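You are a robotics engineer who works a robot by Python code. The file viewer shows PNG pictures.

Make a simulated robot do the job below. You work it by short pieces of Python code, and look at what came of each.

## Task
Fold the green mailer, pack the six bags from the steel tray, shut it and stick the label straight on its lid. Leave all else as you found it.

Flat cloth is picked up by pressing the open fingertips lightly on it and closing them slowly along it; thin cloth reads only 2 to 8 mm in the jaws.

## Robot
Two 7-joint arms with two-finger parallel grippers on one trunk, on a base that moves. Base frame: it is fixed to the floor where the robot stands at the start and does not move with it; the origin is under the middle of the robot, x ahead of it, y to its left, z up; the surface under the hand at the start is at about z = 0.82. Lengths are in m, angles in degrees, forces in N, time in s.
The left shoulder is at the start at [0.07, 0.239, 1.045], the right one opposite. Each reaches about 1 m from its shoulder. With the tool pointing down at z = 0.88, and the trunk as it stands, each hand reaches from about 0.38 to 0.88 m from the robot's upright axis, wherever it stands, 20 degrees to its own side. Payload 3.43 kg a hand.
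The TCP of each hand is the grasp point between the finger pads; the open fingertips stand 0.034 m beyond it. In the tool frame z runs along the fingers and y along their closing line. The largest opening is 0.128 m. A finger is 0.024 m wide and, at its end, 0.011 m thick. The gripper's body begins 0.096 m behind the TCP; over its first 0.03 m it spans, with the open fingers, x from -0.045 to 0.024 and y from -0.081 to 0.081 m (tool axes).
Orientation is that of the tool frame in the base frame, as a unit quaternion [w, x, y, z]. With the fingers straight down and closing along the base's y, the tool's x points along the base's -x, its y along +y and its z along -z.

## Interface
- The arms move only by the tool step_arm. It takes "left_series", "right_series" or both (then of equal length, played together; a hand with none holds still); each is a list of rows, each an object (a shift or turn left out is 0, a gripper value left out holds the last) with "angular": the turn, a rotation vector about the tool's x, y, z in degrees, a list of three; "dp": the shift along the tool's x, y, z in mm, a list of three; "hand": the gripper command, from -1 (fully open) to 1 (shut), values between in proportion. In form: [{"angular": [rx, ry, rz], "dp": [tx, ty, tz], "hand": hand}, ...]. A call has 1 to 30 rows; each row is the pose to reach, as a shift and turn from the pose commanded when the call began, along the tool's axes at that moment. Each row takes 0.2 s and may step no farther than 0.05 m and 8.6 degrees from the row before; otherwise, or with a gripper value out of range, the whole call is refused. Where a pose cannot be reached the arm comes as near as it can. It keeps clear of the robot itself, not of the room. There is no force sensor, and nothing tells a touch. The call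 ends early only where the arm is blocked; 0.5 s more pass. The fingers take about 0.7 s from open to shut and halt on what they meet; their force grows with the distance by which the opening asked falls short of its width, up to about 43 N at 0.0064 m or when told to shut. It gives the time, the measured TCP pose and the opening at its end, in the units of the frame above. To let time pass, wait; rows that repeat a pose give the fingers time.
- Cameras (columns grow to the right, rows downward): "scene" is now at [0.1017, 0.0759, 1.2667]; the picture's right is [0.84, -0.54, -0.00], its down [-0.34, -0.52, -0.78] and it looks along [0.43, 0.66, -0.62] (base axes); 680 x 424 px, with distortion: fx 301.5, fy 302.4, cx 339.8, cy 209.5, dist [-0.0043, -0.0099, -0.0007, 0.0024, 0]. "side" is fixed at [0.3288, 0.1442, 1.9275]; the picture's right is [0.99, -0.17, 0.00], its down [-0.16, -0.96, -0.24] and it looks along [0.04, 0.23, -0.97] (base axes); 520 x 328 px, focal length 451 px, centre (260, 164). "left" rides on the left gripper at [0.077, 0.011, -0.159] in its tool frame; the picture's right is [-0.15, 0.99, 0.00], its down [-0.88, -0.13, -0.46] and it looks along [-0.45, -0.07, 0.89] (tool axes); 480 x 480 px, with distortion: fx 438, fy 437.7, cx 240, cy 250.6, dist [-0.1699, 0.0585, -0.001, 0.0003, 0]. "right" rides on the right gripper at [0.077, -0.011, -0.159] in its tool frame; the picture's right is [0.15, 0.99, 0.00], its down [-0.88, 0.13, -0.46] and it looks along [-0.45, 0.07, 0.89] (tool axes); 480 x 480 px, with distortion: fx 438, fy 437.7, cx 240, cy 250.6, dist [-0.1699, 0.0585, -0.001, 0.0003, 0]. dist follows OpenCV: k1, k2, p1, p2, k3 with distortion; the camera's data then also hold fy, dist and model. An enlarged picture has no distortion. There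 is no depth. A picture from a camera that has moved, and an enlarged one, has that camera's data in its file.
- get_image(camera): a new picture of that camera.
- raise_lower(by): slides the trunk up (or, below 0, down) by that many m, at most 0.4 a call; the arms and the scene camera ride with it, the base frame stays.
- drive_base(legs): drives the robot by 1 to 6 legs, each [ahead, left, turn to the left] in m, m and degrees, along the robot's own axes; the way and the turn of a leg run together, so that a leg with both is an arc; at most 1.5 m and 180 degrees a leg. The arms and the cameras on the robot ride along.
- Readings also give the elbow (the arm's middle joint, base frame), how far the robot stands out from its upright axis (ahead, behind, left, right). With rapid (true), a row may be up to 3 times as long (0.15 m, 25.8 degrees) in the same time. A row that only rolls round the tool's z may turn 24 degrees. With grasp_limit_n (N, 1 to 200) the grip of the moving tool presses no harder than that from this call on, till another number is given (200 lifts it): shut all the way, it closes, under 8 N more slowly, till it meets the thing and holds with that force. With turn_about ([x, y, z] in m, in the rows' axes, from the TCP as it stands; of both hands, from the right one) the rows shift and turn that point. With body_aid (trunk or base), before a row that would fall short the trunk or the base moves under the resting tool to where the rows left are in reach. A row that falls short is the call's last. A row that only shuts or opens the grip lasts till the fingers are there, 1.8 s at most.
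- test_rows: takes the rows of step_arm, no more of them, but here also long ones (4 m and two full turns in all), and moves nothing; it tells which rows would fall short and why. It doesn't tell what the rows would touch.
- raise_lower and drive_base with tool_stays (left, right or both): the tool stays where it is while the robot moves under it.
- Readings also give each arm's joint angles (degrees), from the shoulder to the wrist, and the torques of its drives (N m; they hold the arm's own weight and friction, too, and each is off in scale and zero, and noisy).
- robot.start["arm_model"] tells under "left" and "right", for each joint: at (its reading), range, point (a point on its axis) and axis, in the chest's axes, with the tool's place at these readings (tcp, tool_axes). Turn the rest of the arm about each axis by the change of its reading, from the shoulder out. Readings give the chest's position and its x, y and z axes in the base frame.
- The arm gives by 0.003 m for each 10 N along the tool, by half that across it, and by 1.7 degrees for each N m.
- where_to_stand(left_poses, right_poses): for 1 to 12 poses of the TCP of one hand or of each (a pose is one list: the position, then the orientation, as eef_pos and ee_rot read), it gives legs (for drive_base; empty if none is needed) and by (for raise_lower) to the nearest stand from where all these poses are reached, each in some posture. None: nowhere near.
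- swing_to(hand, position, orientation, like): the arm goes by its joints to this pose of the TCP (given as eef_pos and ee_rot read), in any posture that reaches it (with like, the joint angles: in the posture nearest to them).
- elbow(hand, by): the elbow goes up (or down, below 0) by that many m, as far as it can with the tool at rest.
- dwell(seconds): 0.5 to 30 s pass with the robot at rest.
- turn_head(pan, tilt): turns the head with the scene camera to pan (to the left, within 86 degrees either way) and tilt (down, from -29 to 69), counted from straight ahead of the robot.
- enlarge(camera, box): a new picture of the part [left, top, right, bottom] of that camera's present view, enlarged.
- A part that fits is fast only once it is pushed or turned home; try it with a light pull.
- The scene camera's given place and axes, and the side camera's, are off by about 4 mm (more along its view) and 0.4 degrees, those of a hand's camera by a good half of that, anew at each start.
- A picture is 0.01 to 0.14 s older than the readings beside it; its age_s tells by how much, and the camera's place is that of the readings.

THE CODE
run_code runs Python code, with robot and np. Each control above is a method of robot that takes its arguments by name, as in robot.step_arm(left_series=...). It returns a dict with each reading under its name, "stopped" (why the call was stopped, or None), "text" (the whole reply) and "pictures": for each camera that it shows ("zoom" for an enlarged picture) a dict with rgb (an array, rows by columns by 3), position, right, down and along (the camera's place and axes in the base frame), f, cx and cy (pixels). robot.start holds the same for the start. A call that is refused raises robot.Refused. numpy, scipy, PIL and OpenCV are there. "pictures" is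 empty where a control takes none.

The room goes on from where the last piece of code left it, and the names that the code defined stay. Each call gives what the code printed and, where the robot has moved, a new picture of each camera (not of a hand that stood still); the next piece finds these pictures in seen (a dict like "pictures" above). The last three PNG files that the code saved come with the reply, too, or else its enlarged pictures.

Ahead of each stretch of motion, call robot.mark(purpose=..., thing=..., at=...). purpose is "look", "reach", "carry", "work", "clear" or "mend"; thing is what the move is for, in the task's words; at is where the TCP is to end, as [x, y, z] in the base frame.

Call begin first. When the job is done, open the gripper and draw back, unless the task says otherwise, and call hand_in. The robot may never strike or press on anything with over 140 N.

Request:
begin()

```text
The code runs in /workdir/runs/start0.
time: 0.0
left_eef_pos: [0.4198, 0.6207, 0.9875]
left_ee_rot: [-0.001, 0.0, 1.0, 0.0]
left_finger_gap: 0.1281
left_joint angles: [4.7, 99.8, 13.6, 100.4, 103.2, -105.8, 13.0]
left_joint torques: [9.53, 22.36, 8.58, -3.13, -0.29, 0.09, 0.27]
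left_elbow: [0.0944, 0.6583, 1.1289]
right_eef_pos: [0.5213, 0.0135, 0.9949]
right_ee_rot: [-0.001, 0.0, 1.0, -0.001]
right_finger_gap: 0.1281
right_joint angles: [93.6, 10.9, -64.4, 99.8, -81.5, 115.1, -88.4]
right_joint torques: [24.88, -0.03, 9.19, -0.61, -0.07, 0.44, 0.27]
right_elbow: [0.4962, -0.2933, 1.087]
trunk travel left (down, up): [-0.525, 0.415]
robot x, y, heading: [-0.0029, -0.0017, 0.0]
stands out: [0.587, 0.299, 0.732, 0.359]
chest position: [0.0033, 0.0016, 1.0443]
chest axes: [[1.0, 0.0, -0.0033], [0.0, 1.0, -0.0022], [0.0033, 0.0022, 1.0]]
head pan, tilt: [57.0, 38.1]
at 0 s; pictures: scene, right, left, side
```

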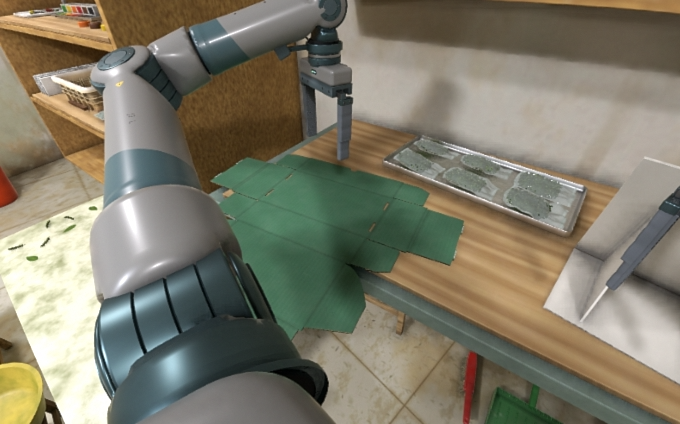

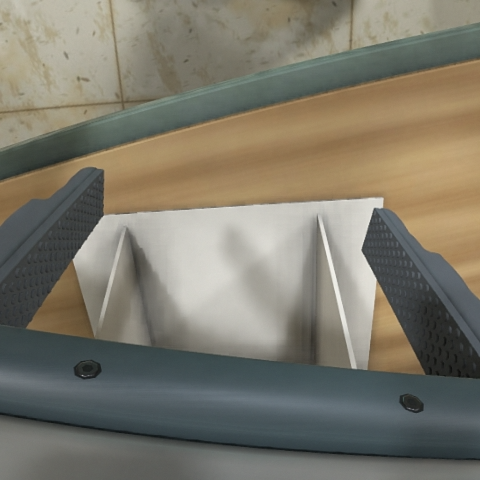

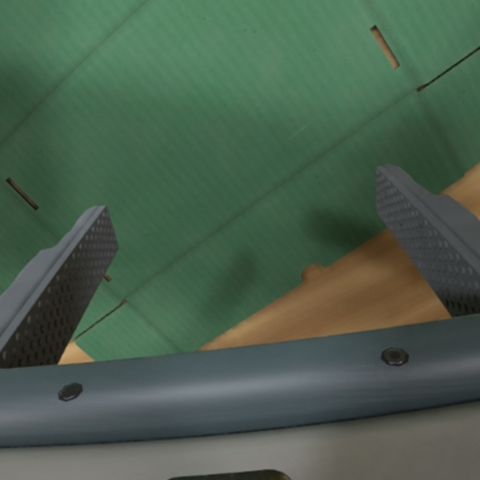

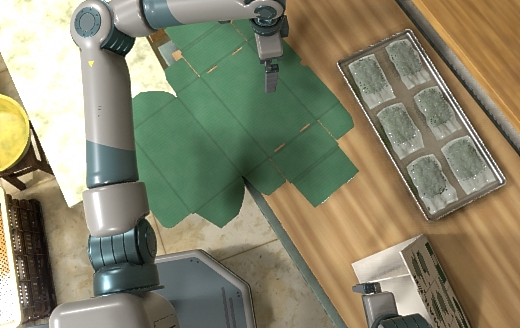

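```python
import os, json
from PIL import Image
print(robot.start.keys())
print(json.dumps(robot.start["arm_model"], default=lambda o: np.asarray(o).tolist()))
for k,v in robot.start['pictures'].items():
    print(k, {a:b for a,b in v.items() if a!='rgb'})
r=robot.enlarge(camera='side', box=[110,0,380,240])
print(r.keys()); print(r['text'])
print({a:b for a,b in r['pictures']['zoom'].items() if a!='rgb'}, r['pictures']['zoom']['rgb'].shape)
r2=robot.enlarge(camera='side', box=[320,10,520,230])
r3=robot.enlarge(camera='side', box=[330,210,500,328])
```

```text
dict_keys(['stopped', 'text', 'time', 'left_eef_pos', 'left_ee_rot', 'left_finger_gap', 'left_joint angles', 'left_joint torques', 'left_elbow', 'right_eef_pos', 'right_ee_rot', 'right_finger_gap', 'right_joint angles', 'right_joint torques', 'right_elbow', 'trunk travel left (down, up)', 'robot x, y, heading', 'stands out', 'chest position', 'chest axes', 'head pan, tilt', 'pictures', 'arm_model'])
{"left": {"at": [4.67, 99.76, 13.6, 100.36, 103.23, -105.83, 12.99], "range": [[-66.0, 170.0], [-23.0, 147.0], [-147.0, 147.0], [2.0, 144.0], [-164.0, 164.0], [-115.0, 115.0], [-172.0, 172.0]], "point": [[0.0665, 0.161, 0.0009], [0.0665, 0.2371, 0.0011], [0.0647, 0.3637, 0.0231], [0.0914, 0.6578, 0.0847], [0.1973, 0.6659, 0.1218], [0.4115, 0.6162, 0.1853], [0.4118, 0.6164, 0.1303]], "axis": [[0.0, -1.0, -0.0022], [0.9964, -0.0002, 0.0846], [0.0144, -0.9851, -0.1712], [0.3153, 0.1669, -0.9342], [-0.936, 0.217, -0.2771], [-0.2245, -0.9745, -0.0049], [-0.0055, -0.0037, 1.0]], "slides": [false, false, false, false, false, false, false], "tcp": [0.4128, 0.6171, -0.0507], "tool_axes": [[-1.0, -0.0003, -0.0055], [-0.0003, 1.0, 0.0037], [0.0055, 0.0037, -1.0]]}, "right": {"at": [93.58, 10.88, -64.38, 99.79, -81.54, 115.11, -88.42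], "range": [[-66.0, 170.0], [-23.0, 147.0], [-147.0, 147.0], [2.0, 144.0], [-164.0, 164.0], [-115.0, 115.0], [-172.0, 172.0]], "point": [[0.0665, -0.1656, 0.0002], [0.0665, -0.2417, 0.0], [0.1925, -0.266, 0.0083], [0.491, -0.2938, 0.042], [0.5203, -0.1976, 0.0926], [0.514, 0.0093, 0.1903], [0.5144, 0.0094, 0.1353]], "axis": [[0.0, -1.0, -0.0022], [0.0657, 0.0022, -0.9978], [0.9799, -0.1888, 0.0641], [-0.1406, -0.4266, 0.8934], [-0.0274, 0.9037, 0.4272], [-0.9996, -0.0276, -0.0058], [0.0057, 0.0034, -1.0]], "slides": [false, false, false, false, false, false, false], "tcp": [0.5154, 0.0101, -0.0456], "tool_axes": [[-1.0, 0.0, -0.0057], [0.0, 1.0, 0.0034], [0.0057, 0.0034, -1.0]]}}
scene {'position': array([0.1017, 0.0759, 1.2667]), 'right': array([ 0.8387, -0.5445, -0.0016]), 'down': array([-0.3387, -0.5194, -0.7845]), 'along': array([ 0.4264,  0.6585, -0.6201]), 'f': 301.5, 'cx': 339.8, 'cy': 209.5, 'fy': 302.4, 'dist': array([-0.0043, -0.0099, -0.0007,  0.0024,  0.    ]), 'model': 'radial', 'age_s': 0.034}
right {'position': array([0.4454, 0.0026, 1.1538]), 'right': array([-1.476e-01,  9.890e-01, -8.000e-04]), 'down': array([0.8813, 0.1319, 0.454 ]), 'along': array([ 0.4491,  0.0664, -0.891 ]), 'f': 438.0, 'cx': 240.0, 'cy': 250.6, 'fy': 437.7, 'dist': array([-0.1699,  0.0585, -0.001 ,  0.0003,  0.    ]), 'model': 'radial', 'age_s': 0.019}
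left {'position': array([0.3421, 0.6326, 1.1479]), 'right': array([ 0.1461,  0.9893, -0.0012]), 'down': array([ 0.8818, -0.1296,  0.4536]), 'along': array([ 0.4485, -0.0674, -0.8913]), 'f': 438.0, 'cx': 240.0, 'cy': 250.6, 'fy': 437.7, 'dist': array([-0.1699,  0.0585, -0.001 ,  0.0003,  0.    ]), 'model': 'radial', 'age_s': 0.031}
side {'position': array([0.3288, 0.1442, 1.9275]), 'right': array([ 0.9859, -0.1671,  0.    ]), 'down': array([-0.1624, -0.958 , -0.2362]), 'along': array([ 0.0395,  0.2329, -0.9717]), 'f': 450.6, 'cx': 260.0, 'cy': 164.0, 'age_s': 0.025}
dict_keys(['stopped', 'text', '1.37 times; it has an f, cx and cy of its own', 'pictures'])
1.37 times; it has an f, cx and cy of its own
{'position': array([0.3288, 0.1442, 1.9275]), 'right': array([ 0.9859, -0.1671,  0.    ]), 'down': array([-0.1624, -0.958 , -0.2362]), 'along': array([ 0.0395,  0.2329, -0.9717]), 'f': 615.8, 'cx': 280.5, 'cy': 224.1, 'age_s': 0.025} (328, 520, 3)
at 0 s; pictures: 002_zoom.png, 003_zoom.png, 004_zoom.png
```

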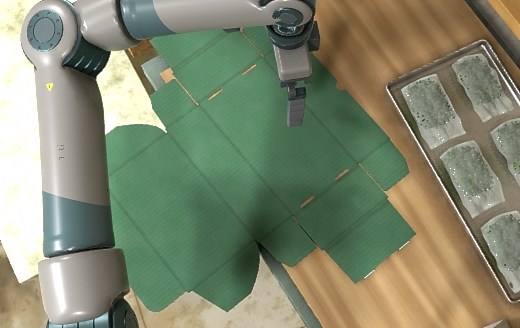

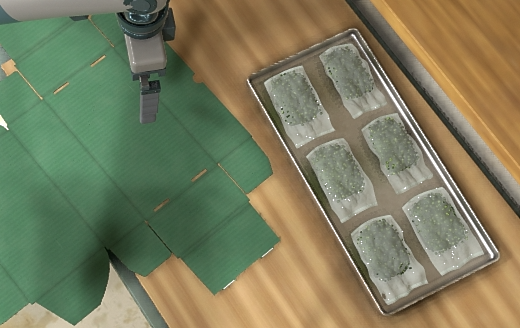

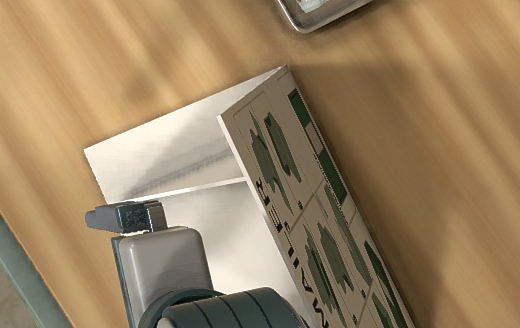

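```python
r=robot.enlarge(camera='side', box=[395,225,495,328])
r=robot.enlarge(camera='side', box=[135,10,245,110])
r=robot.enlarge(camera='scene', box=[190,120,480,340])
```

```text
at 0 s; pictures: 005_zoom.png, 006_zoom.png, 007_zoom.png
```

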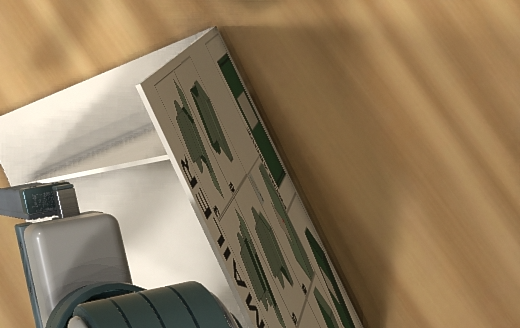

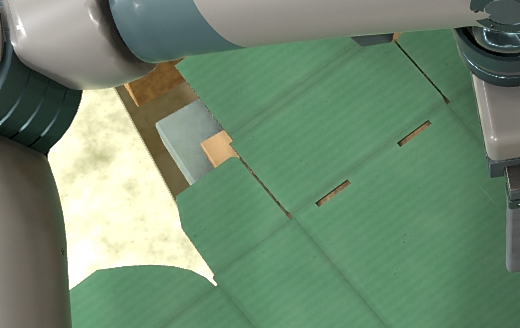

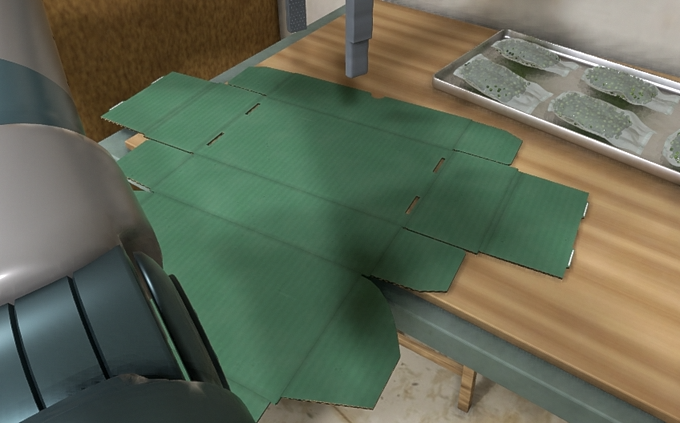

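```python
import cv2
from scipy.spatial.transform import Rotation as Rot
np.set_printoptions(precision=4, suppress=True, linewidth=160)
def ray(pic, uv):
    uv=np.atleast_2d(np.array(uv,float))
    f=pic['f']; fy=pic.get('fy',f)
    if 'dist' in pic and pic['dist'] is not None:
        K=np.array([[f,0,pic['cx']],[0,fy,pic['cy']],[0,0,1]])
        n=cv2.undistortPointsIter(uv.reshape(-1,1,2),K,np.array(pic['dist'],float),None,None,(cv2.TERM_CRITERIA_COUNT|cv2.TERM_CRITERIA_EPS,50,1e-9)).reshape(-1,2)
    else:
        n=np.c_[(uv[:,0]-pic['cx'])/f,(uv[:,1]-pic['cy'])/fy]
    d=n[:,:1]*pic['right']+n[:,1:]*pic['down']+pic['along']
    return d/np.linalg.norm(d,axis=1,keepdims=True)
def onz(pic,uv,z):
    d=ray(pic,uv); p=np.array(pic['position'])
    t=(z-p[2])/d[:,2]
    return p+t[:,None]*d
def proj(pic,P):
    P=np.atleast_2d(np.array(P,float))-pic['position']
    x=P@pic['right']; y=P@pic['down']; z=P@pic['along']
    x=x/z; y=y/z
    if 'dist' in pic and pic['dist'] is not None:
        k1,k2,p1,p2,k3=pic['dist']; r2=x*x+y*y; c=1+k1*r2+k2*r2**2+k3*r2**3
        x,y=x*c+2*p1*x*y+p2*(r2+2*x*x), y*c+p1*(r2+2*y*y)+2*p2*x*y
    return np.c_[x*pic['f']+pic['cx'], y*pic.get('fy',pic['f'])+pic['cy']]
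def tri(obs):
    A=np.zeros((3,3)); b=np.zeros(3); L=[]
    for pic,uv in obs:
        d=ray(pic,uv)[0]; M=np.eye(3)-np.outer(d,d); A+=M; b+=M@pic['position']; L.append((M,pic['position']))
    X=np.linalg.solve(A,b)
    return X,[float(np.linalg.norm(M@(X-p))) for M,p in L]
S0=robot.start['pictures']
robot.mark(purpose='look',thing='label',at=[0.5213,0.0135,0.9949])
r=robot.turn_head(pan=0,tilt=30)
print(r['text'])
```

```text
time: 1.7
left_eef_pos: [0.4197, 0.6207, 0.9875]
left_ee_rot: [-0.001, 0.0, 1.0, -0.001]
left_finger_gap: 0.1281
left_joint angles: [4.6, 99.8, 13.6, 100.3, 103.3, -105.8, 13.0]
left_joint torques: [9.36, 21.5, 8.44, -3.2, -0.19, 0.11, 0.23]
left_elbow: [0.0932, 0.6617, 1.1264]
right_eef_pos: [0.5214, 0.0135, 0.9952]
right_ee_rot: [-0.001, 0.0, 1.0, -0.001]
right_finger_gap: 0.1281
right_joint angles: [93.6, 10.8, -64.4, 99.7, -81.5, 115.2, -88.5]
right_joint torques: [25.09, 1.1, 8.36, 0.78, 0.0, 0.25, 0.3]
right_elbow: [0.4962, -0.2933, 1.087]
trunk travel left (down, up): [-0.525, 0.415]
robot x, y, heading: [-0.0029, -0.0017, 0.0]
stands out: [0.587, 0.299, 0.732, 0.359]
chest position: [0.0033, 0.0016, 1.0443]
chest axes: [[1.0, 0.0, -0.0033], [0.0, 1.0, -0.0022], [0.0033, 0.0022, 1.0]]
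head pan, tilt: [-0.1, 30.0]
at 2 s; pictures: scene, side
```

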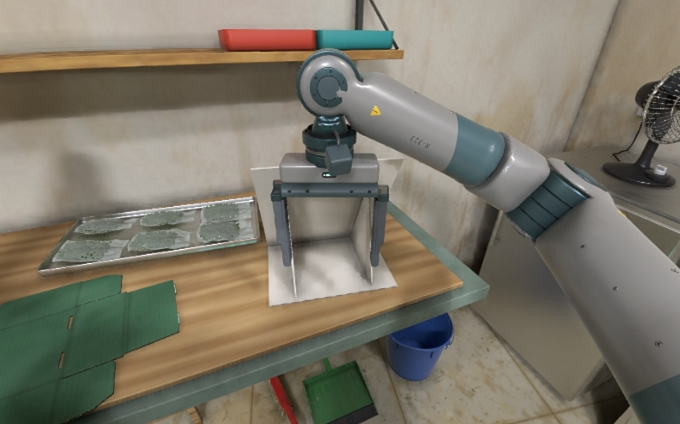

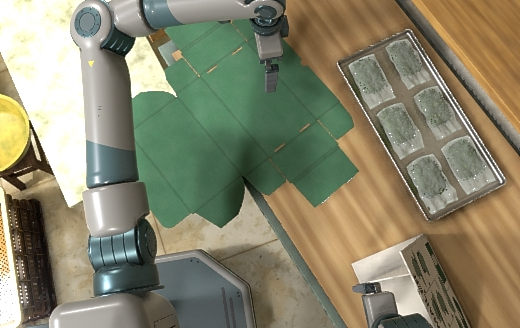

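```python
S1=dict(seen)
r=robot.enlarge(camera='scene', box=[230,130,500,330])
r=robot.enlarge(camera='scene', box=[0,170,280,340])
r=robot.enlarge(camera='side', box=[170,0,370,120])
```

```text
at 2 s; pictures: 010_zoom.png, 011_zoom.png, 012_zoom.png
```

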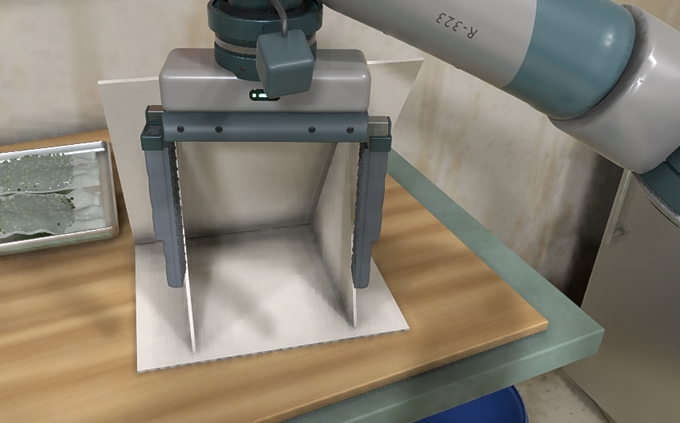

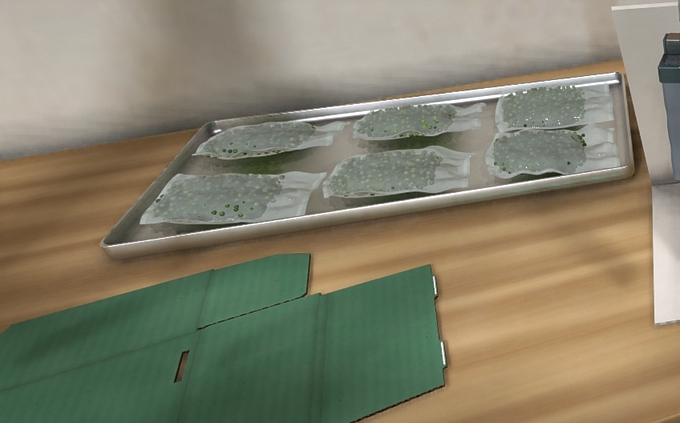

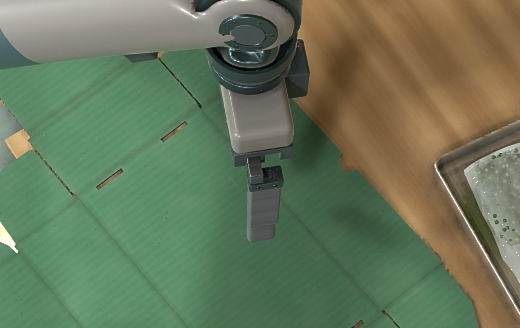

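```python
side=S0['side']; sc0=S0['scene']; sc1=S1['scene']
# triangulate a few points
print('tray corner near-left', tri([(side,(338,62)),(sc0,(383,161)),(sc1,(39,269))]))
print('tray corner near-right', tri([(side,(430,222)),(sc0,(569,232)),(sc1,(259,239))]))
print('flap corner', tri([(side,(358,171)),(sc0,(464,221)),(sc1,(175,280))]))
print('flap corner2', tri([(side,(315,207)),(sc0,(451,265)),(sc1,(180,332))]))
print('table corner', onz(sc1,[(463,285),(489,288),(390,205),(100,412)],0.82))
print('table left', onz(sc0,[(350,120),(290,153),(620,186)],0.82))
print('stand', onz(sc1,[(271,305),(397,285)],0.82))
# top-down mosaics
def ortho(pic,x0,x1,y0,y1,z,res=0.002):
    xs=np.arange(x1,x0,-res); ys=np.arange(y1,y0,-res)
    X,Y=np.meshgrid(xs,ys,indexing='ij')
    P=np.c_[X.ravel(),Y.ravel(),np.full(X.size,z)]
    uv=proj(pic,P).astype(np.float32)
    ok=((P-pic['position'])@pic['along'])>0.02
    uv[~ok]=-10
    return cv2.remap(np.ascontiguousarray(pic['rgb']),uv[:,0].reshape(X.shape),uv[:,1].reshape(X.shape),cv2.INTER_LINEAR)
a=ortho(side,-0.2,1.1,-0.4,1.2,0.82,0.002); b=ortho(sc0,-0.2,1.1,-0.4,1.2,0.82,0.002); c=ortho(sc1,-0.2,1.1,-0.4,1.2,0.82,0.002)
Image.fromarray(a).save('a.png');Image.fromarray(b).save('b.png');Image.fromarray(c).save('c.png')
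```

```text
tray corner near-left (array([0.6179, 0.6392, 0.8503]), [0.0013865940007489477, 0.006986059984584429, 0.006646394482830536])
tray corner near-right (array([0.7501, 0.1995, 0.8433]), [0.0050523402820992465, 0.004574298575678504, 0.000501470505775037])
flap corner (array([0.611 , 0.3491, 0.8339]), [0.0011847603538769468, 0.005059919523039999, 0.004585784273834631])
flap corner2 (array([0.4871, 0.2797, 0.8325]), [0.002283382915282008, 0.0035878416918218334, 0.002013735459458156])
table corner [[ 0.6178 -0.2601  0.82  ]
 [ 0.6089 -0.3115  0.82  ]
 [ 0.9627 -0.1555  0.82  ]
 [ 0.3634  0.343   0.82  ]]
table left [[0.7404 0.9898 0.82  ]
 [0.433  0.8743 0.82  ]
 [1.0862 0.2276 0.82  ]]
stand [[ 0.5625  0.1364  0.82  ]
 [ 0.6177 -0.1202  0.82  ]]
at 2 s; pictures: a.png, b.png, c.png
```

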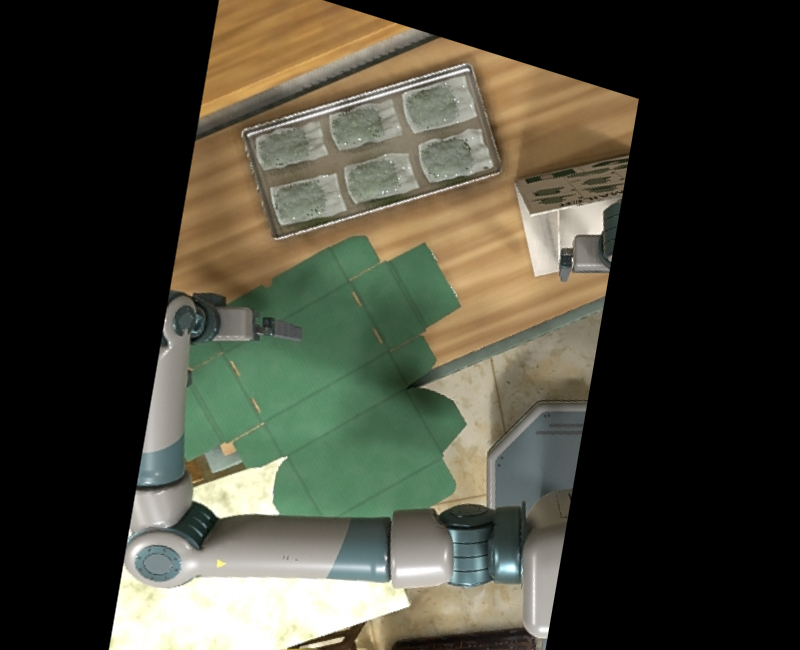

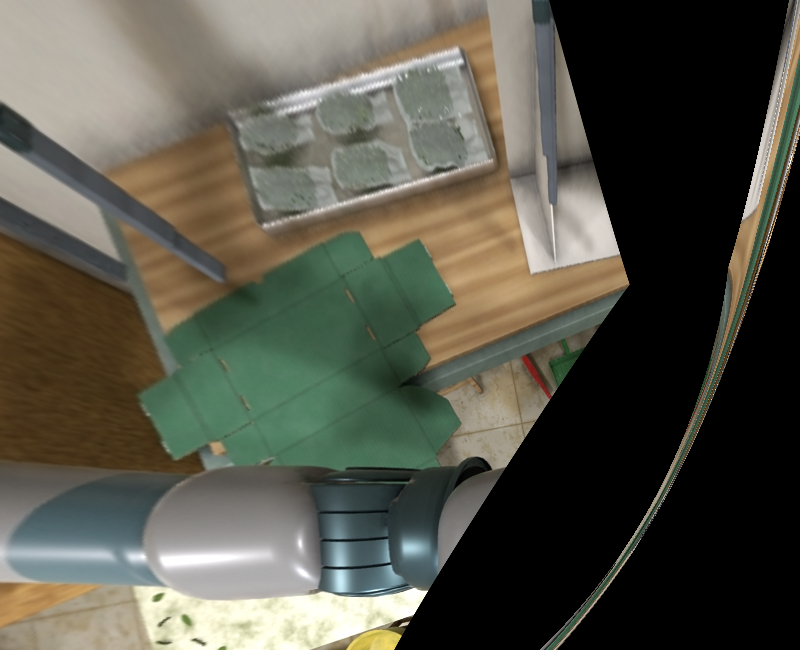

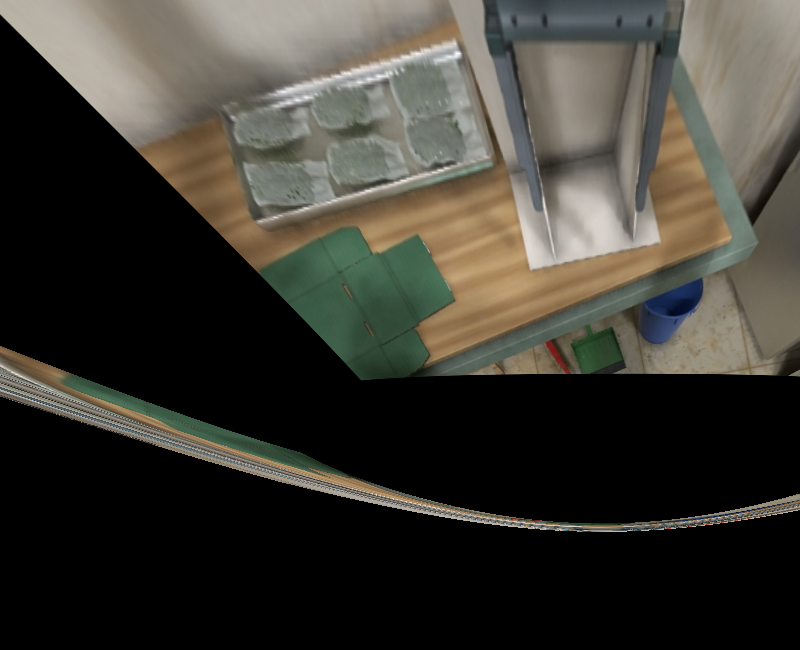

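```python
r=robot.enlarge(camera='scene', box=[170,0,440,120])
r=robot.enlarge(camera='scene', box=[500,60,680,260])
r=robot.enlarge(camera='side', box=[0,0,200,240])
```

```text
at 2 s; pictures: 013_zoom.png, 014_zoom.png, 015_zoom.png
```

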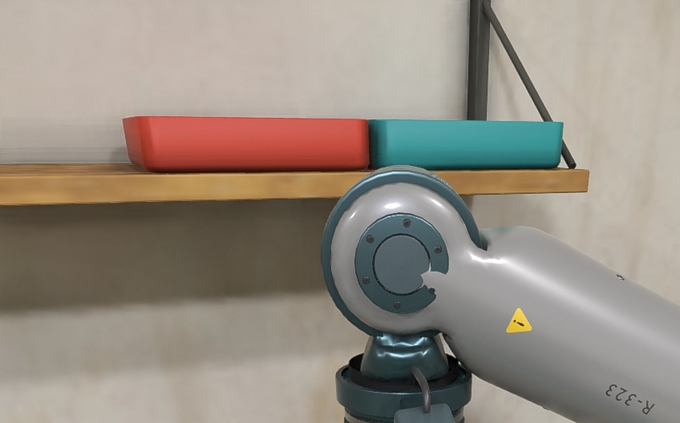

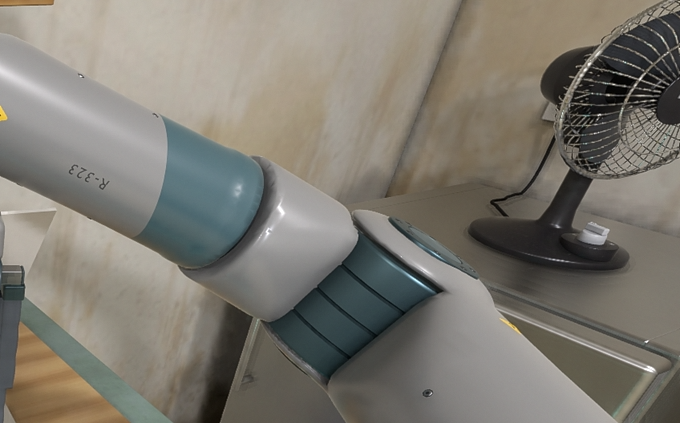

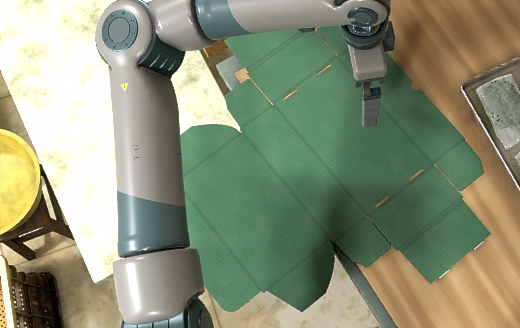

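```python
def zoom(cam,box):
    return robot.enlarge(camera=cam, box=[int(b) for b in box])['pictures']['zoom']
def mosaic(pics,origin,ex,ey,w,h,res):
    # image: columns along ex, rows along -ey ; origin = top-left
    us=np.arange(0,w,res); vs=np.arange(0,h,res)
    U,V=np.meshgrid(us,vs)
    P=np.array(origin)+U.reshape(-1,1)*np.array(ex)-V.reshape(-1,1)*np.array(ey)
    out=np.zeros(U.shape+(3,),np.uint8)
    for pic in pics:
        uv=proj(pic,P).astype(np.float32)
        H,W=pic['rgb'].shape[:2]
        ok=(((P-pic['position'])@pic['along'])>0.02)&(uv[:,0]>1)&(uv[:,0]<W-2)&(uv[:,1]>1)&(uv[:,1]<H-2)
        im=cv2.remap(np.ascontiguousarray(pic['rgb']),uv[:,0].reshape(U.shape),uv[:,1].reshape(U.shape),cv2.INTER_CUBIC)
        m=ok.reshape(U.shape); out[m]=im[m]
    return out
tiles=[]
for y in range(0,240,70):
    for x in range(120,380,110):
        tiles.append(zoom('side',[x,y,x+130,y+82]))
SIDE0_TILES=tiles
th=np.radians(28.5)
A=np.array([np.cos(th),np.sin(th),0]); Lf=np.array([-np.sin(th),np.cos(th),0])
c=np.array([0.40,0.62,0.828])
m=mosaic([side]+tiles,c+0.45*Lf+0.3*A,-Lf,A,0.9,0.75,0.0008)
Image.fromarray(m).save('a.png')
cz=zoom('side',[400,228,490,328])
cz2=zoom('side',[400,230,470,280]); cz3=zoom('side',[410,275,490,328])
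p0,_=tri([(side,(422,233)),(sc1,(267,246))]); print(p0,_)
p1,_=tri([(side,(400,251)),(sc1,(251,168))]); print(p1,_)
```

```text
[0.7261 0.1739 0.8408] [0.0016640453395034773, 0.0016640453395034838]
[0.5852 0.1408 1.0981] [0.0001839199888248383, 0.00018391998882496996]
at 2 s; pictures: a.png
```

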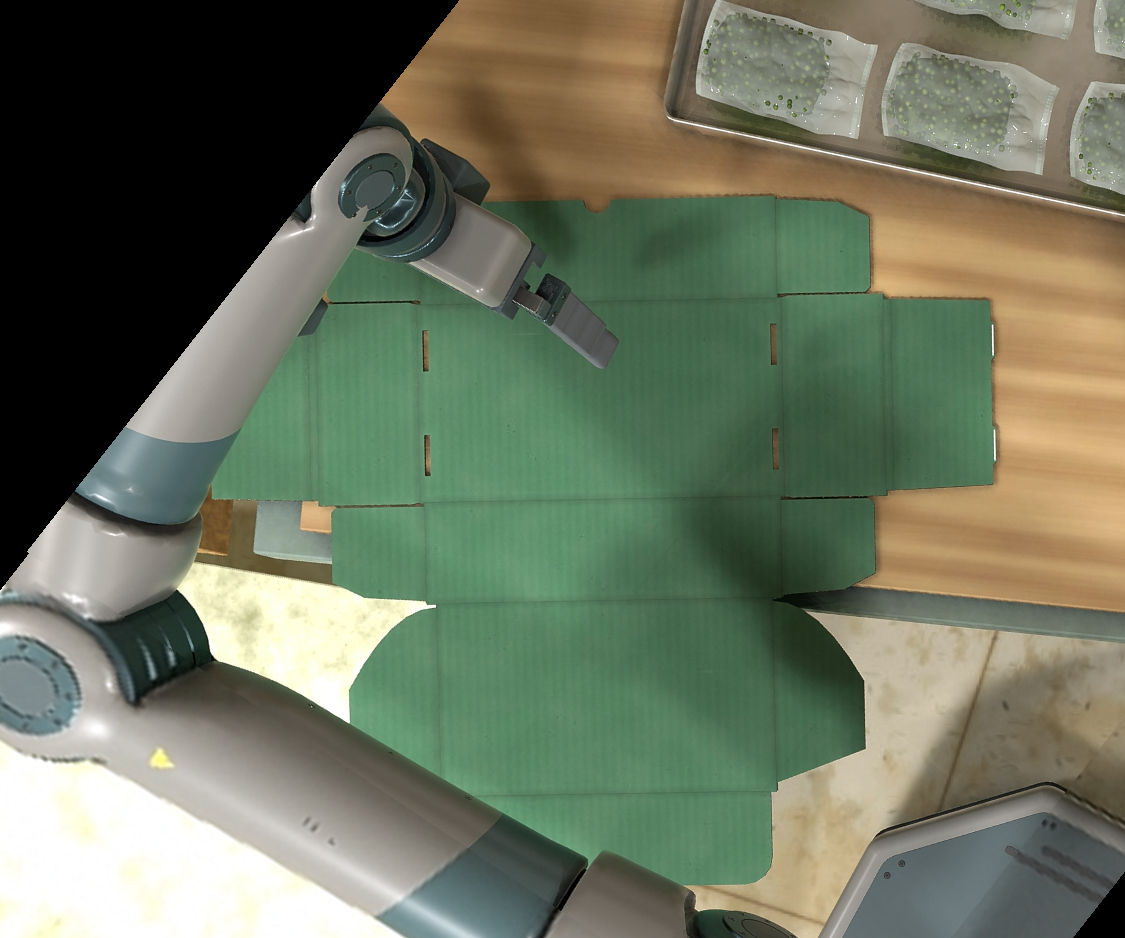

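```python
p2,_=tri([(S0['right'],(383,198)),(sc1,(271,305))]); print(p2,_)
e=np.array([0.2104,-0.9776,0]); up=(p1-p0); up=up-e*(up@e); Lc=np.linalg.norm(up); up/=Lc
print(up,Lc)
m=mosaic([side,cz,cz2,cz3],p0+up*0.33+e*0.32,-e,up,0.36,0.36,0.0004)
Image.fromarray(m).save('a.png')
```

```text
[0.5419 0.1288 0.842 ] [0.0011469602691136713, 0.0011469602691134783]
[-0.4791 -0.1031  0.8717] 0.2952027393088174
at 2 s; pictures: a.png
```

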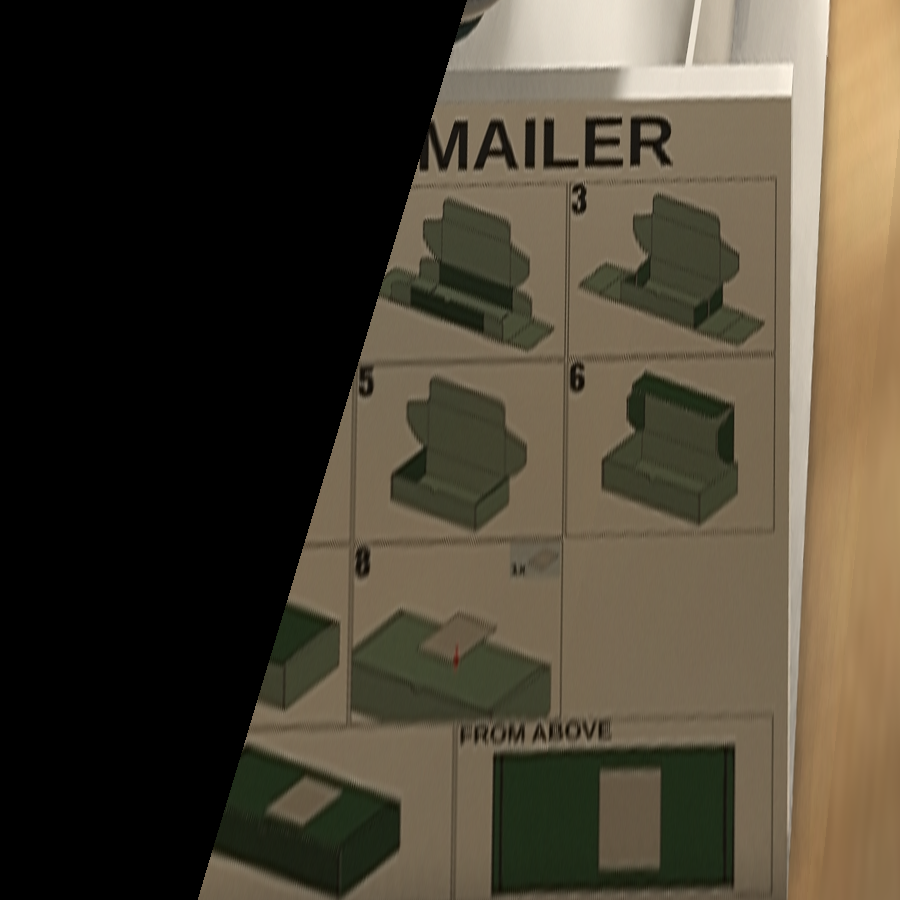

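```python
z1=zoom('scene',[90,265,200,340]); z2=zoom('scene',[50,320,170,424]); z3=zoom('left',[240,0,480,330])
```

```text
at 2 s; pictures: 031_zoom.png, 032_zoom.png, 033_zoom.png
```

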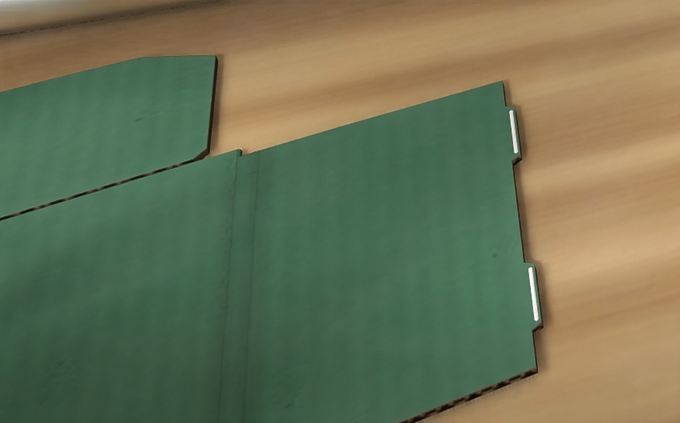

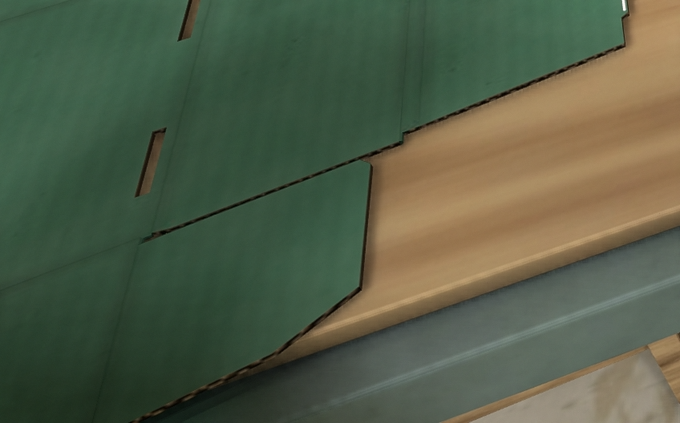

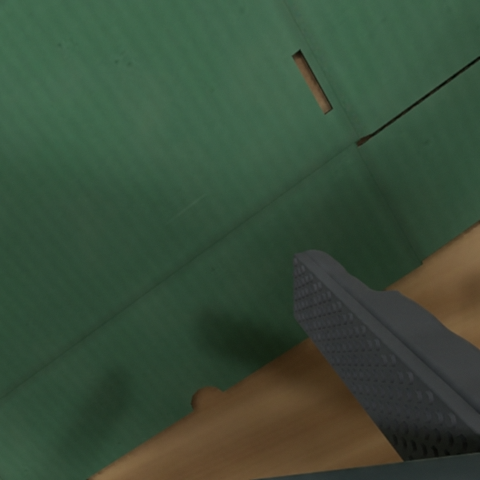

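```python
print('platform corner side z0..', [onz(side,(70,207),z)[0] for z in (0,0.2,0.4,0.5)])
m=mosaic([side],[1.2,1.7,0.0],[0,-1,0],[1,0,0],2.2,2.2,0.0025); Image.fromarray(m).save('a.png')
m=mosaic([sc1,sc0],[1.2,1.7,0.0],[0,-1,0],[1,0,0],2.2,2.2,0.0025); Image.fromarray(m).save('b.png')
Image.fromarray(cv2.resize(sc0['rgb'],None,fx=2,fy=2,interpolation=cv2.INTER_CUBIC)).save('c.png')
```

```text
platform corner side z0.. [array([-0.4306,  0.5551,  0.    ]), array([-0.3518,  0.5124,  0.2   ]), array([-0.273 ,  0.4698,  0.4   ]), array([-0.2336,  0.4485,  0.5   ])]
at 2 s; pictures: a.png, b.png, c.png
```

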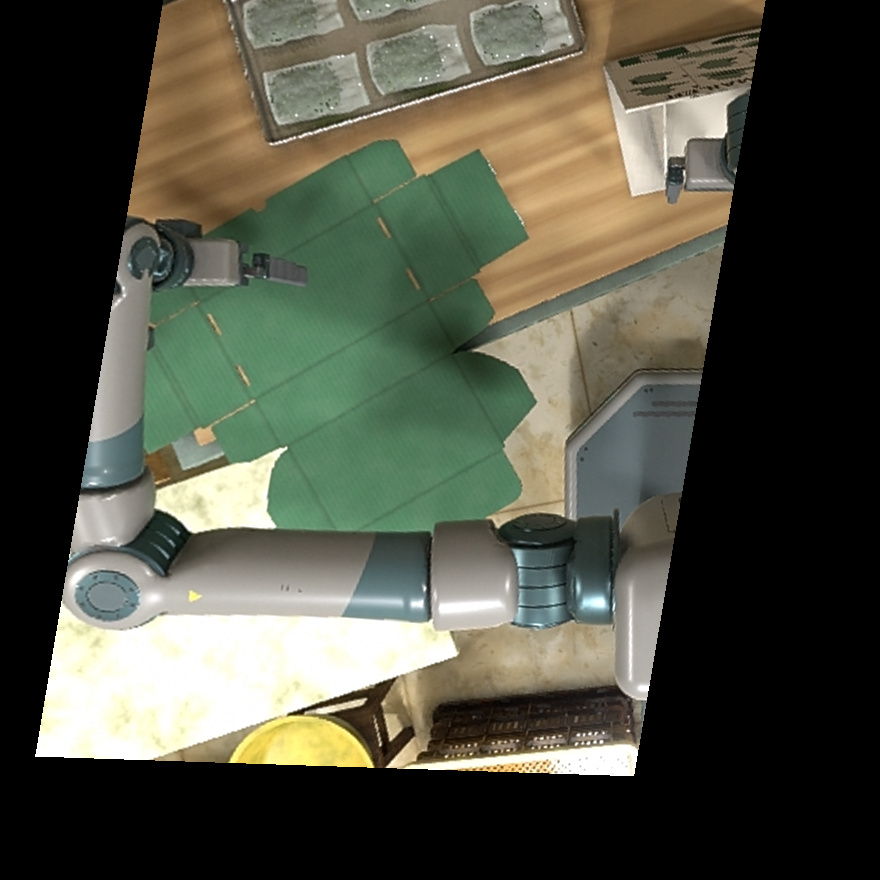

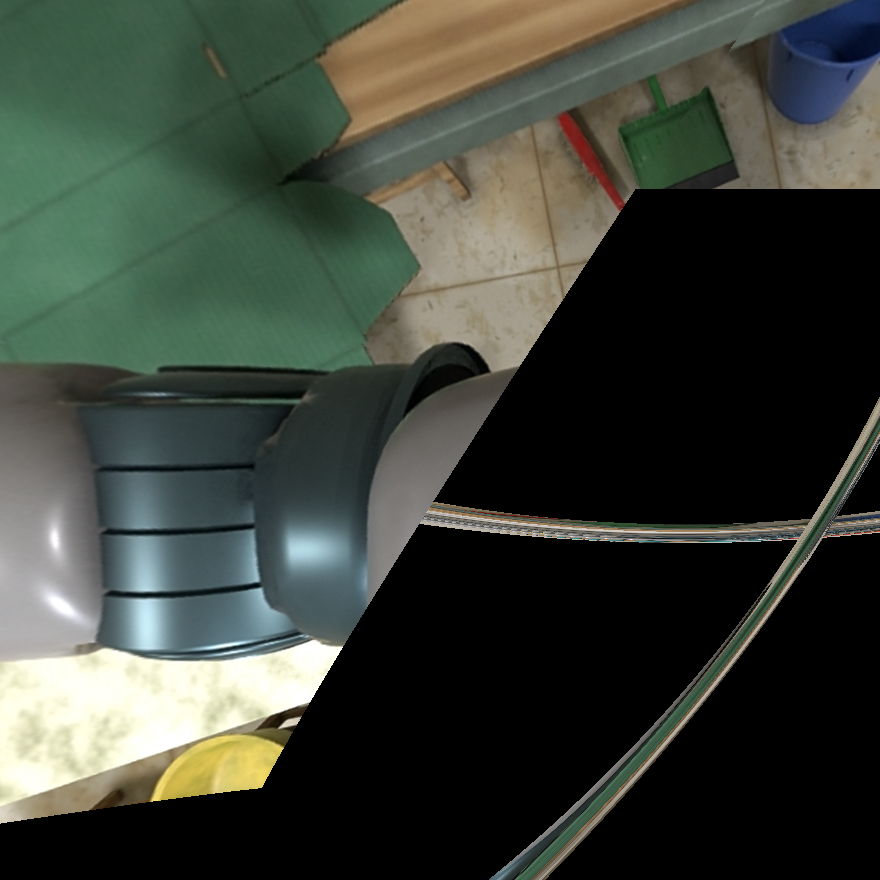

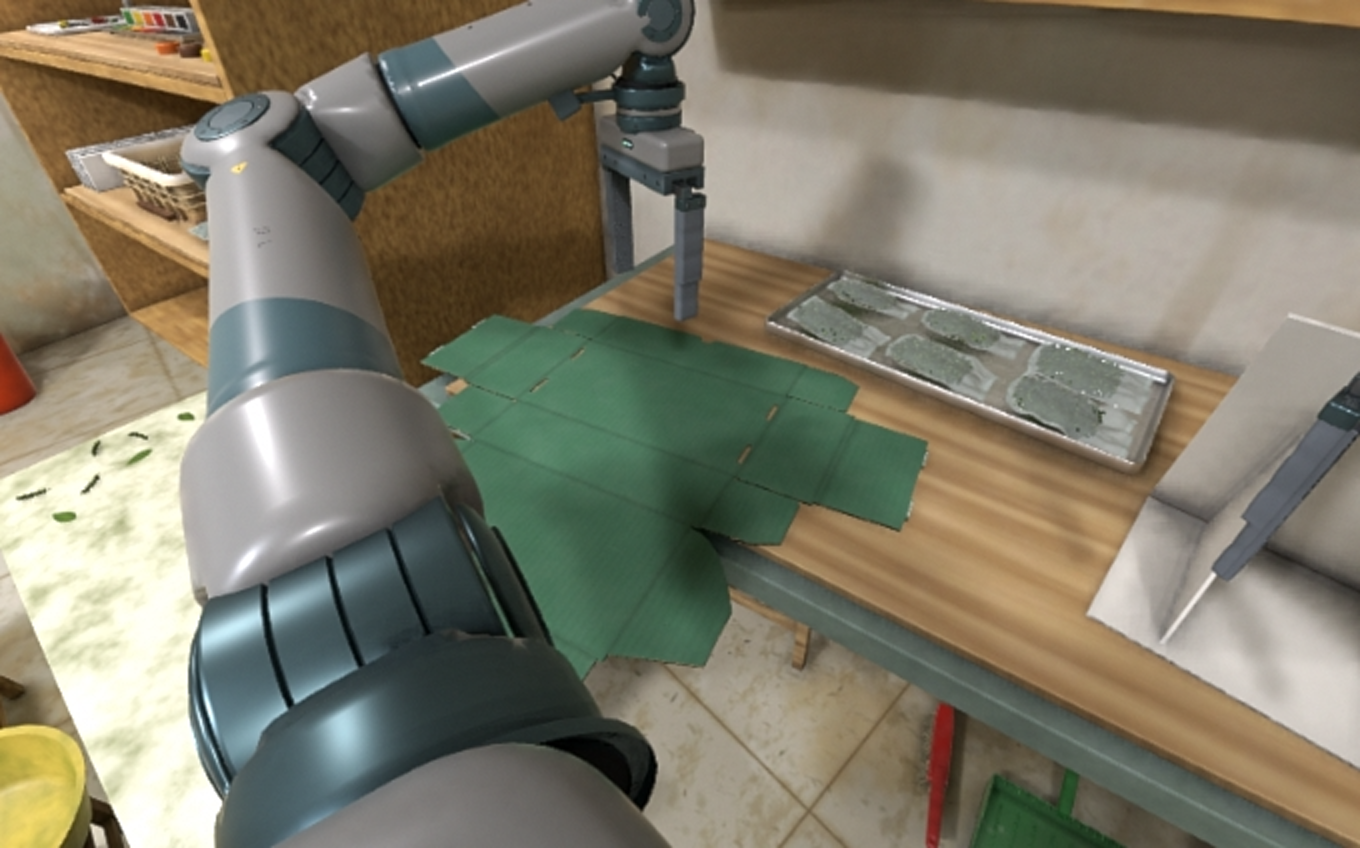

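```python
th=np.radians(28.5); A=np.array([np.cos(th),np.sin(th),0]); Lf=np.array([-np.sin(th),np.cos(th),0])
org=np.array([0.40,0.62,0.828])+0.45*Lf+0.3*A
def mos2uv(px,py):
    P=org-Lf*px*0.0008-A*py*0.0008
    return proj(side,P)[0]
L0=S0['left']
# left-front slot, right-front slot, right-back slot, corner
for name,(mx,my),l,s in [('slot LF',(425.5,350.5),(385,47),(578/2,354/2)),('slot RF',(773.5,344),(22.5,193.5),(773/2,411/2)),('slot RB',(775.5,448.5),None,(744/2,455/2)),('slot LB',(428,455),None,(541/2,386/2)),('notch',(597,212),(313,264),(707/2,343/2))]:
    o=[(side,mos2uv(mx,my)),(sc0,s)]
    print(name,'side+scene',tri(o))
    if l is not None:
        print('    left+side',tri([o[0],(L0,l)]),' left+scene',tri([o[1],(L0,l)]))
for z in (0.825,0.835):
    print(z,'front-left wood',onz(side,mos2uv(302,531),z),'edge pts',onz(side,[mos2uv(880,588),mos2uv(1120,611)],z),'front-right',onz(sc1,(463,285),z),'back-left',onz(sc0,(353,119),z),'back',onz(sc0,(620,187),z))
print('shelf foot',onz(sc0,(65,157),0))
```

```text
slot LF side+scene (array([0.3625, 0.7235, 0.8351]), [0.002643140925228772, 0.0026431409252287135])
    left+side (array([0.3643, 0.7386, 0.803 ]), [0.0015101018098653423, 0.0015101018098653087])  left+scene (array([0.3614, 0.7289, 0.8331]), [0.0004922485132334064, 0.0004922485132334874])
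slot RF side+scene (array([0.4992, 0.4835, 0.836 ]), [0.003090306185358102, 0.003090306185358384])
    left+side (array([0.4572, 0.4653, 0.865 ]), [0.03912181393395328, 0.03912181393395338])  left+scene (array([0.4383, 0.4533, 0.8691]), [0.023533602375133827, 0.023533602375133963])
slot RB side+scene (array([0.4269, 0.444 , 0.8319]), [0.0036721631402894138, 0.0036721631402893886])
slot LB side+scene (array([0.2911, 0.6812, 0.8357]), [0.001816016605388297, 0.0018160166053883804])
notch side+scene (array([0.5259, 0.6578, 0.8313]), [0.0018161306198681553, 0.001816130619867991])
    left+side (array([0.5321, 0.6674, 0.8115]), [0.0019563411936897577, 0.0019563411936897096])  left+scene (array([0.5282, 0.6668, 0.8253]), [0.0019997323333573744, 0.00199973233335734])
0.825 front-left wood [[0.1906 0.7452 0.825 ]] edge pts [[0.3716 0.316  0.825 ]
 [0.4472 0.138  0.825 ]] front-right [[ 0.6126 -0.2572  0.825 ]] back-left [[0.7483 0.9813 0.825 ]] back [[1.0698 0.2239 0.825 ]]
0.835 front-left wood [[0.1918 0.7398 0.835 ]] edge pts [[0.3712 0.3144 0.835 ]
 [0.4462 0.138  0.835 ]] front-right [[ 0.6024 -0.2515  0.835 ]] back-left [[0.7336 0.9608 0.835 ]] back [[1.0478 0.2205 0.835 ]]
shelf foot [[-0.6696  3.3837  0.    ]]
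at 2 s; pictures: none, as the robot has not moved
```

```python
TH=np.radians(23.0)
TU=np.array([np.sin(TH),-np.cos(TH),0]); TV=np.array([np.cos(TH),np.sin(TH),0]); TZ=np.array([0,0,1.0])
TO=np.array([0.191,0.742,0.0])
TM=np.c_[TU,TV,TZ]
def toT(P): return (np.array(P)-TO)@TM
def toB(p): return TO+np.array(p)@TM.T
print('back-left',toT(onz(sc0,(353,119),0.829)),'front-right',toT(onz(sc1,(463,285),0.829)), 'back',toT(onz(sc0,(620,187),0.829)))
def onv(pic,uv,v):
    d=ray(pic,uv)@TM; p=toT(pic['position']); t=(v-p[1])/d[:,1]; return p+t[:,None]*d
def onu(pic,uv,u):
    d=ray(pic,uv)@TM; p=toT(pic['position']); t=(u-p[0])/d[:,0]; return p+t[:,None]*d
print('panel back edge',onv(sc0,[(299,60),(302,135)],0.62))
print('panel front edge for u', [onu(sc0,[(97,0),(113,48),(195,180)],u) for u in (-0.2,-0.4,-0.6)])
print('panel foot in side', toT(onz(side,mos2uv(228,553),0.0)))
print('wall shelf', toT(tri([(sc1,(0,60)),(sc1,(0,61))])[0]) if False else '', onv(sc1,[(0,58),(402,52)],0.45), toT(onz(side,[(412,0),(520,128)],1.25)), toT(onz(side,[(412,0),(520,128)],1.35)))
print('stand',toT(p0),toT(p1),toT(p2))
print('tray',toT(onz(side,[(338,62),(430,222),(505,182),(408,29)],0.85)))
print('robot',toT([0,0,0]))
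for n,(mx,my) in dict(FL=(420,302),FR=(779,296),BR=(783,497),BL=(424,504)).items():
    print(n,toT(onz(side,mos2uv(mx,my),0.832)))
```

```text
back-left [[0.0027 0.5979 0.829 ]] front-right [[ 1.0808 -0.0052  0.829 ]] back [[0.8181 0.5979 0.829 ]]
panel back edge [[-0.2624  0.62    0.9978]
 [-0.2786  0.62    0.6855]]
panel front edge for u [array([[-0.2   , -0.0288,  1.2305],
       [-0.2   , -0.0337,  1.1468],
       [-0.2   ,  0.0408,  0.7832]]), array([[-0.4   ,  0.0518,  1.2211],
       [-0.4   ,  0.0457,  1.116 ],
       [-0.4   ,  0.1393,  0.659 ]]), array([[-0.6   ,  0.1325,  1.2118],
       [-0.6   ,  0.125 ,  1.0852],
       [-0.6   ,  0.2378,  0.5347]])]
panel foot in side [[-0.5579  0.0407 -0.    ]]
wall shelf  [[0.3286 0.45   1.2501]
 [1.1783 0.45   1.2364]] [[0.3632 0.3538 1.25  ]
 [0.6373 0.3591 1.25  ]] [[0.3988 0.2858 1.35  ]
 [0.6324 0.2904 1.35  ]]
stand [0.732  0.2706 0.8408] [0.7075 0.128  1.0981] [0.7015 0.0834 0.842 ]
tray [[0.2628 0.3529 0.85  ]
 [0.7221 0.2994 0.85  ]
 [0.7434 0.5131 0.85  ]
 [0.2847 0.5641 0.85  ]]
robot [ 0.6084 -0.4657  0.    ]
FL [[0.0768 0.1909 0.832 ]]
FR [[0.3612 0.223  0.832 ]]
BR [[0.3797 0.0639 0.832 ]]
BL [[0.0955 0.0309 0.832 ]]
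at 2 s; pictures: none, as the robot has not moved
```

```python
z1=zoom('scene',[262,225,322,275]); z2=zoom('right',[340,180,440,280]); z3=zoom('left',[345,145,445,245])
```

```text
at 2 s; pictures: 034_zoom.png, 035_zoom.png, 036_zoom.png
```

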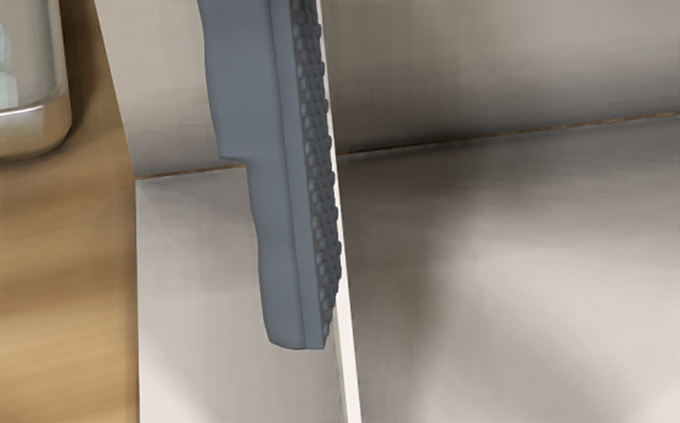

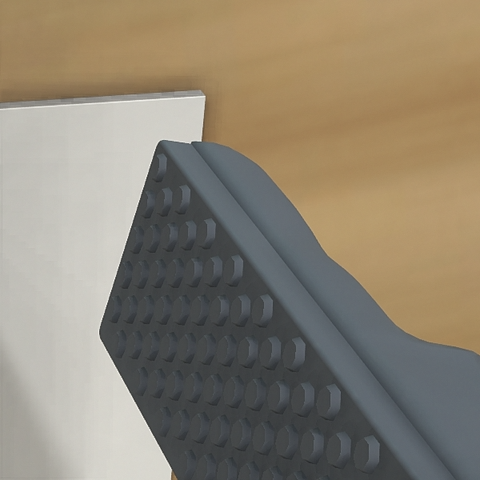

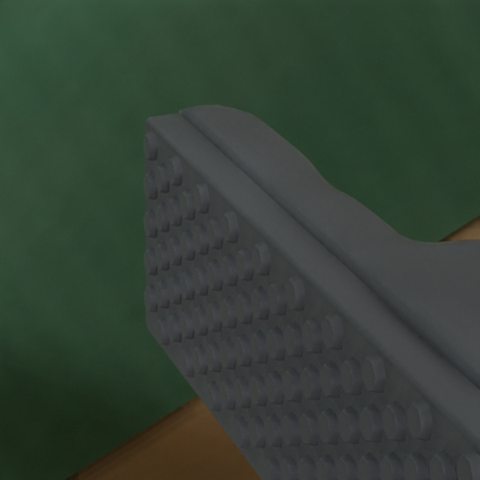

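```python
FL,FR,BR,BL=[toT(onz(side,mos2uv(*m),0.832))[0] for m in [(420,302),(779,296),(783,497),(424,504)]]
cc=(FL+FR+BR+BL)/4; d=(FR-FL+BR-BL); yaw=np.arctan2(d[1],d[0]); print(cc,np.degrees(yaw))
bu=np.array([np.cos(yaw),np.sin(yaw),0]); bv=np.array([-np.sin(yaw),np.cos(yaw),0])
def gridimg(m,x0,y1,res,step=0.02):
    m=m.copy(); H,W=m.shape[:2]
    for x in np.arange(np.ceil(x0/step)*step,x0+W*res,step):
        c=int(round((x-x0)/res)); cv2.line(m,(c,0),(c,12),(255,255,0),1); cv2.putText(m,'%d'%round(x*1000),(c-12,24),cv2.FONT_HERSHEY_SIMPLEX,0.38,(255,255,0),1)
    for y in np.arange(np.floor(y1/step)*step,y1-H*res,-step):
        r=int(round((y1-y)/res)); cv2.line(m,(0,r),(12,r),(255,255,0),1); cv2.putText(m,'%d'%round(y*1000),(14,r+4),cv2.FONT_HERSHEY_SIMPLEX,0.38,(255,255,0),1)
    return m
def enh(m,lo=1,hi=99):
    a,b=np.percentile(m,lo),np.percentile(m,hi); return np.clip((m.astype(float)-a)/(b-a)*255,0,255).astype(np.uint8)
res=0.00025
m=mosaic([side]+tiles,toB(cc+0.09*bu+0.18*bv),TM@bu,TM@bv,0.25,0.27,res); Image.fromarray(gridimg(enh(m),0.09,0.18,res)).save('a.png')
res=0.0004
m=mosaic([side]+tiles,toB(cc-0.24*bu-0.05*bv),TM@bu,TM@bv,0.48,0.36,res); Image.fromarray(gridimg(enh(m),-0.24,-0.05,res)).save('b.png')
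```

```text
[0.2283 0.1272 0.832 ] 6.53654973877124
at 2 s; pictures: a.png, b.png
```

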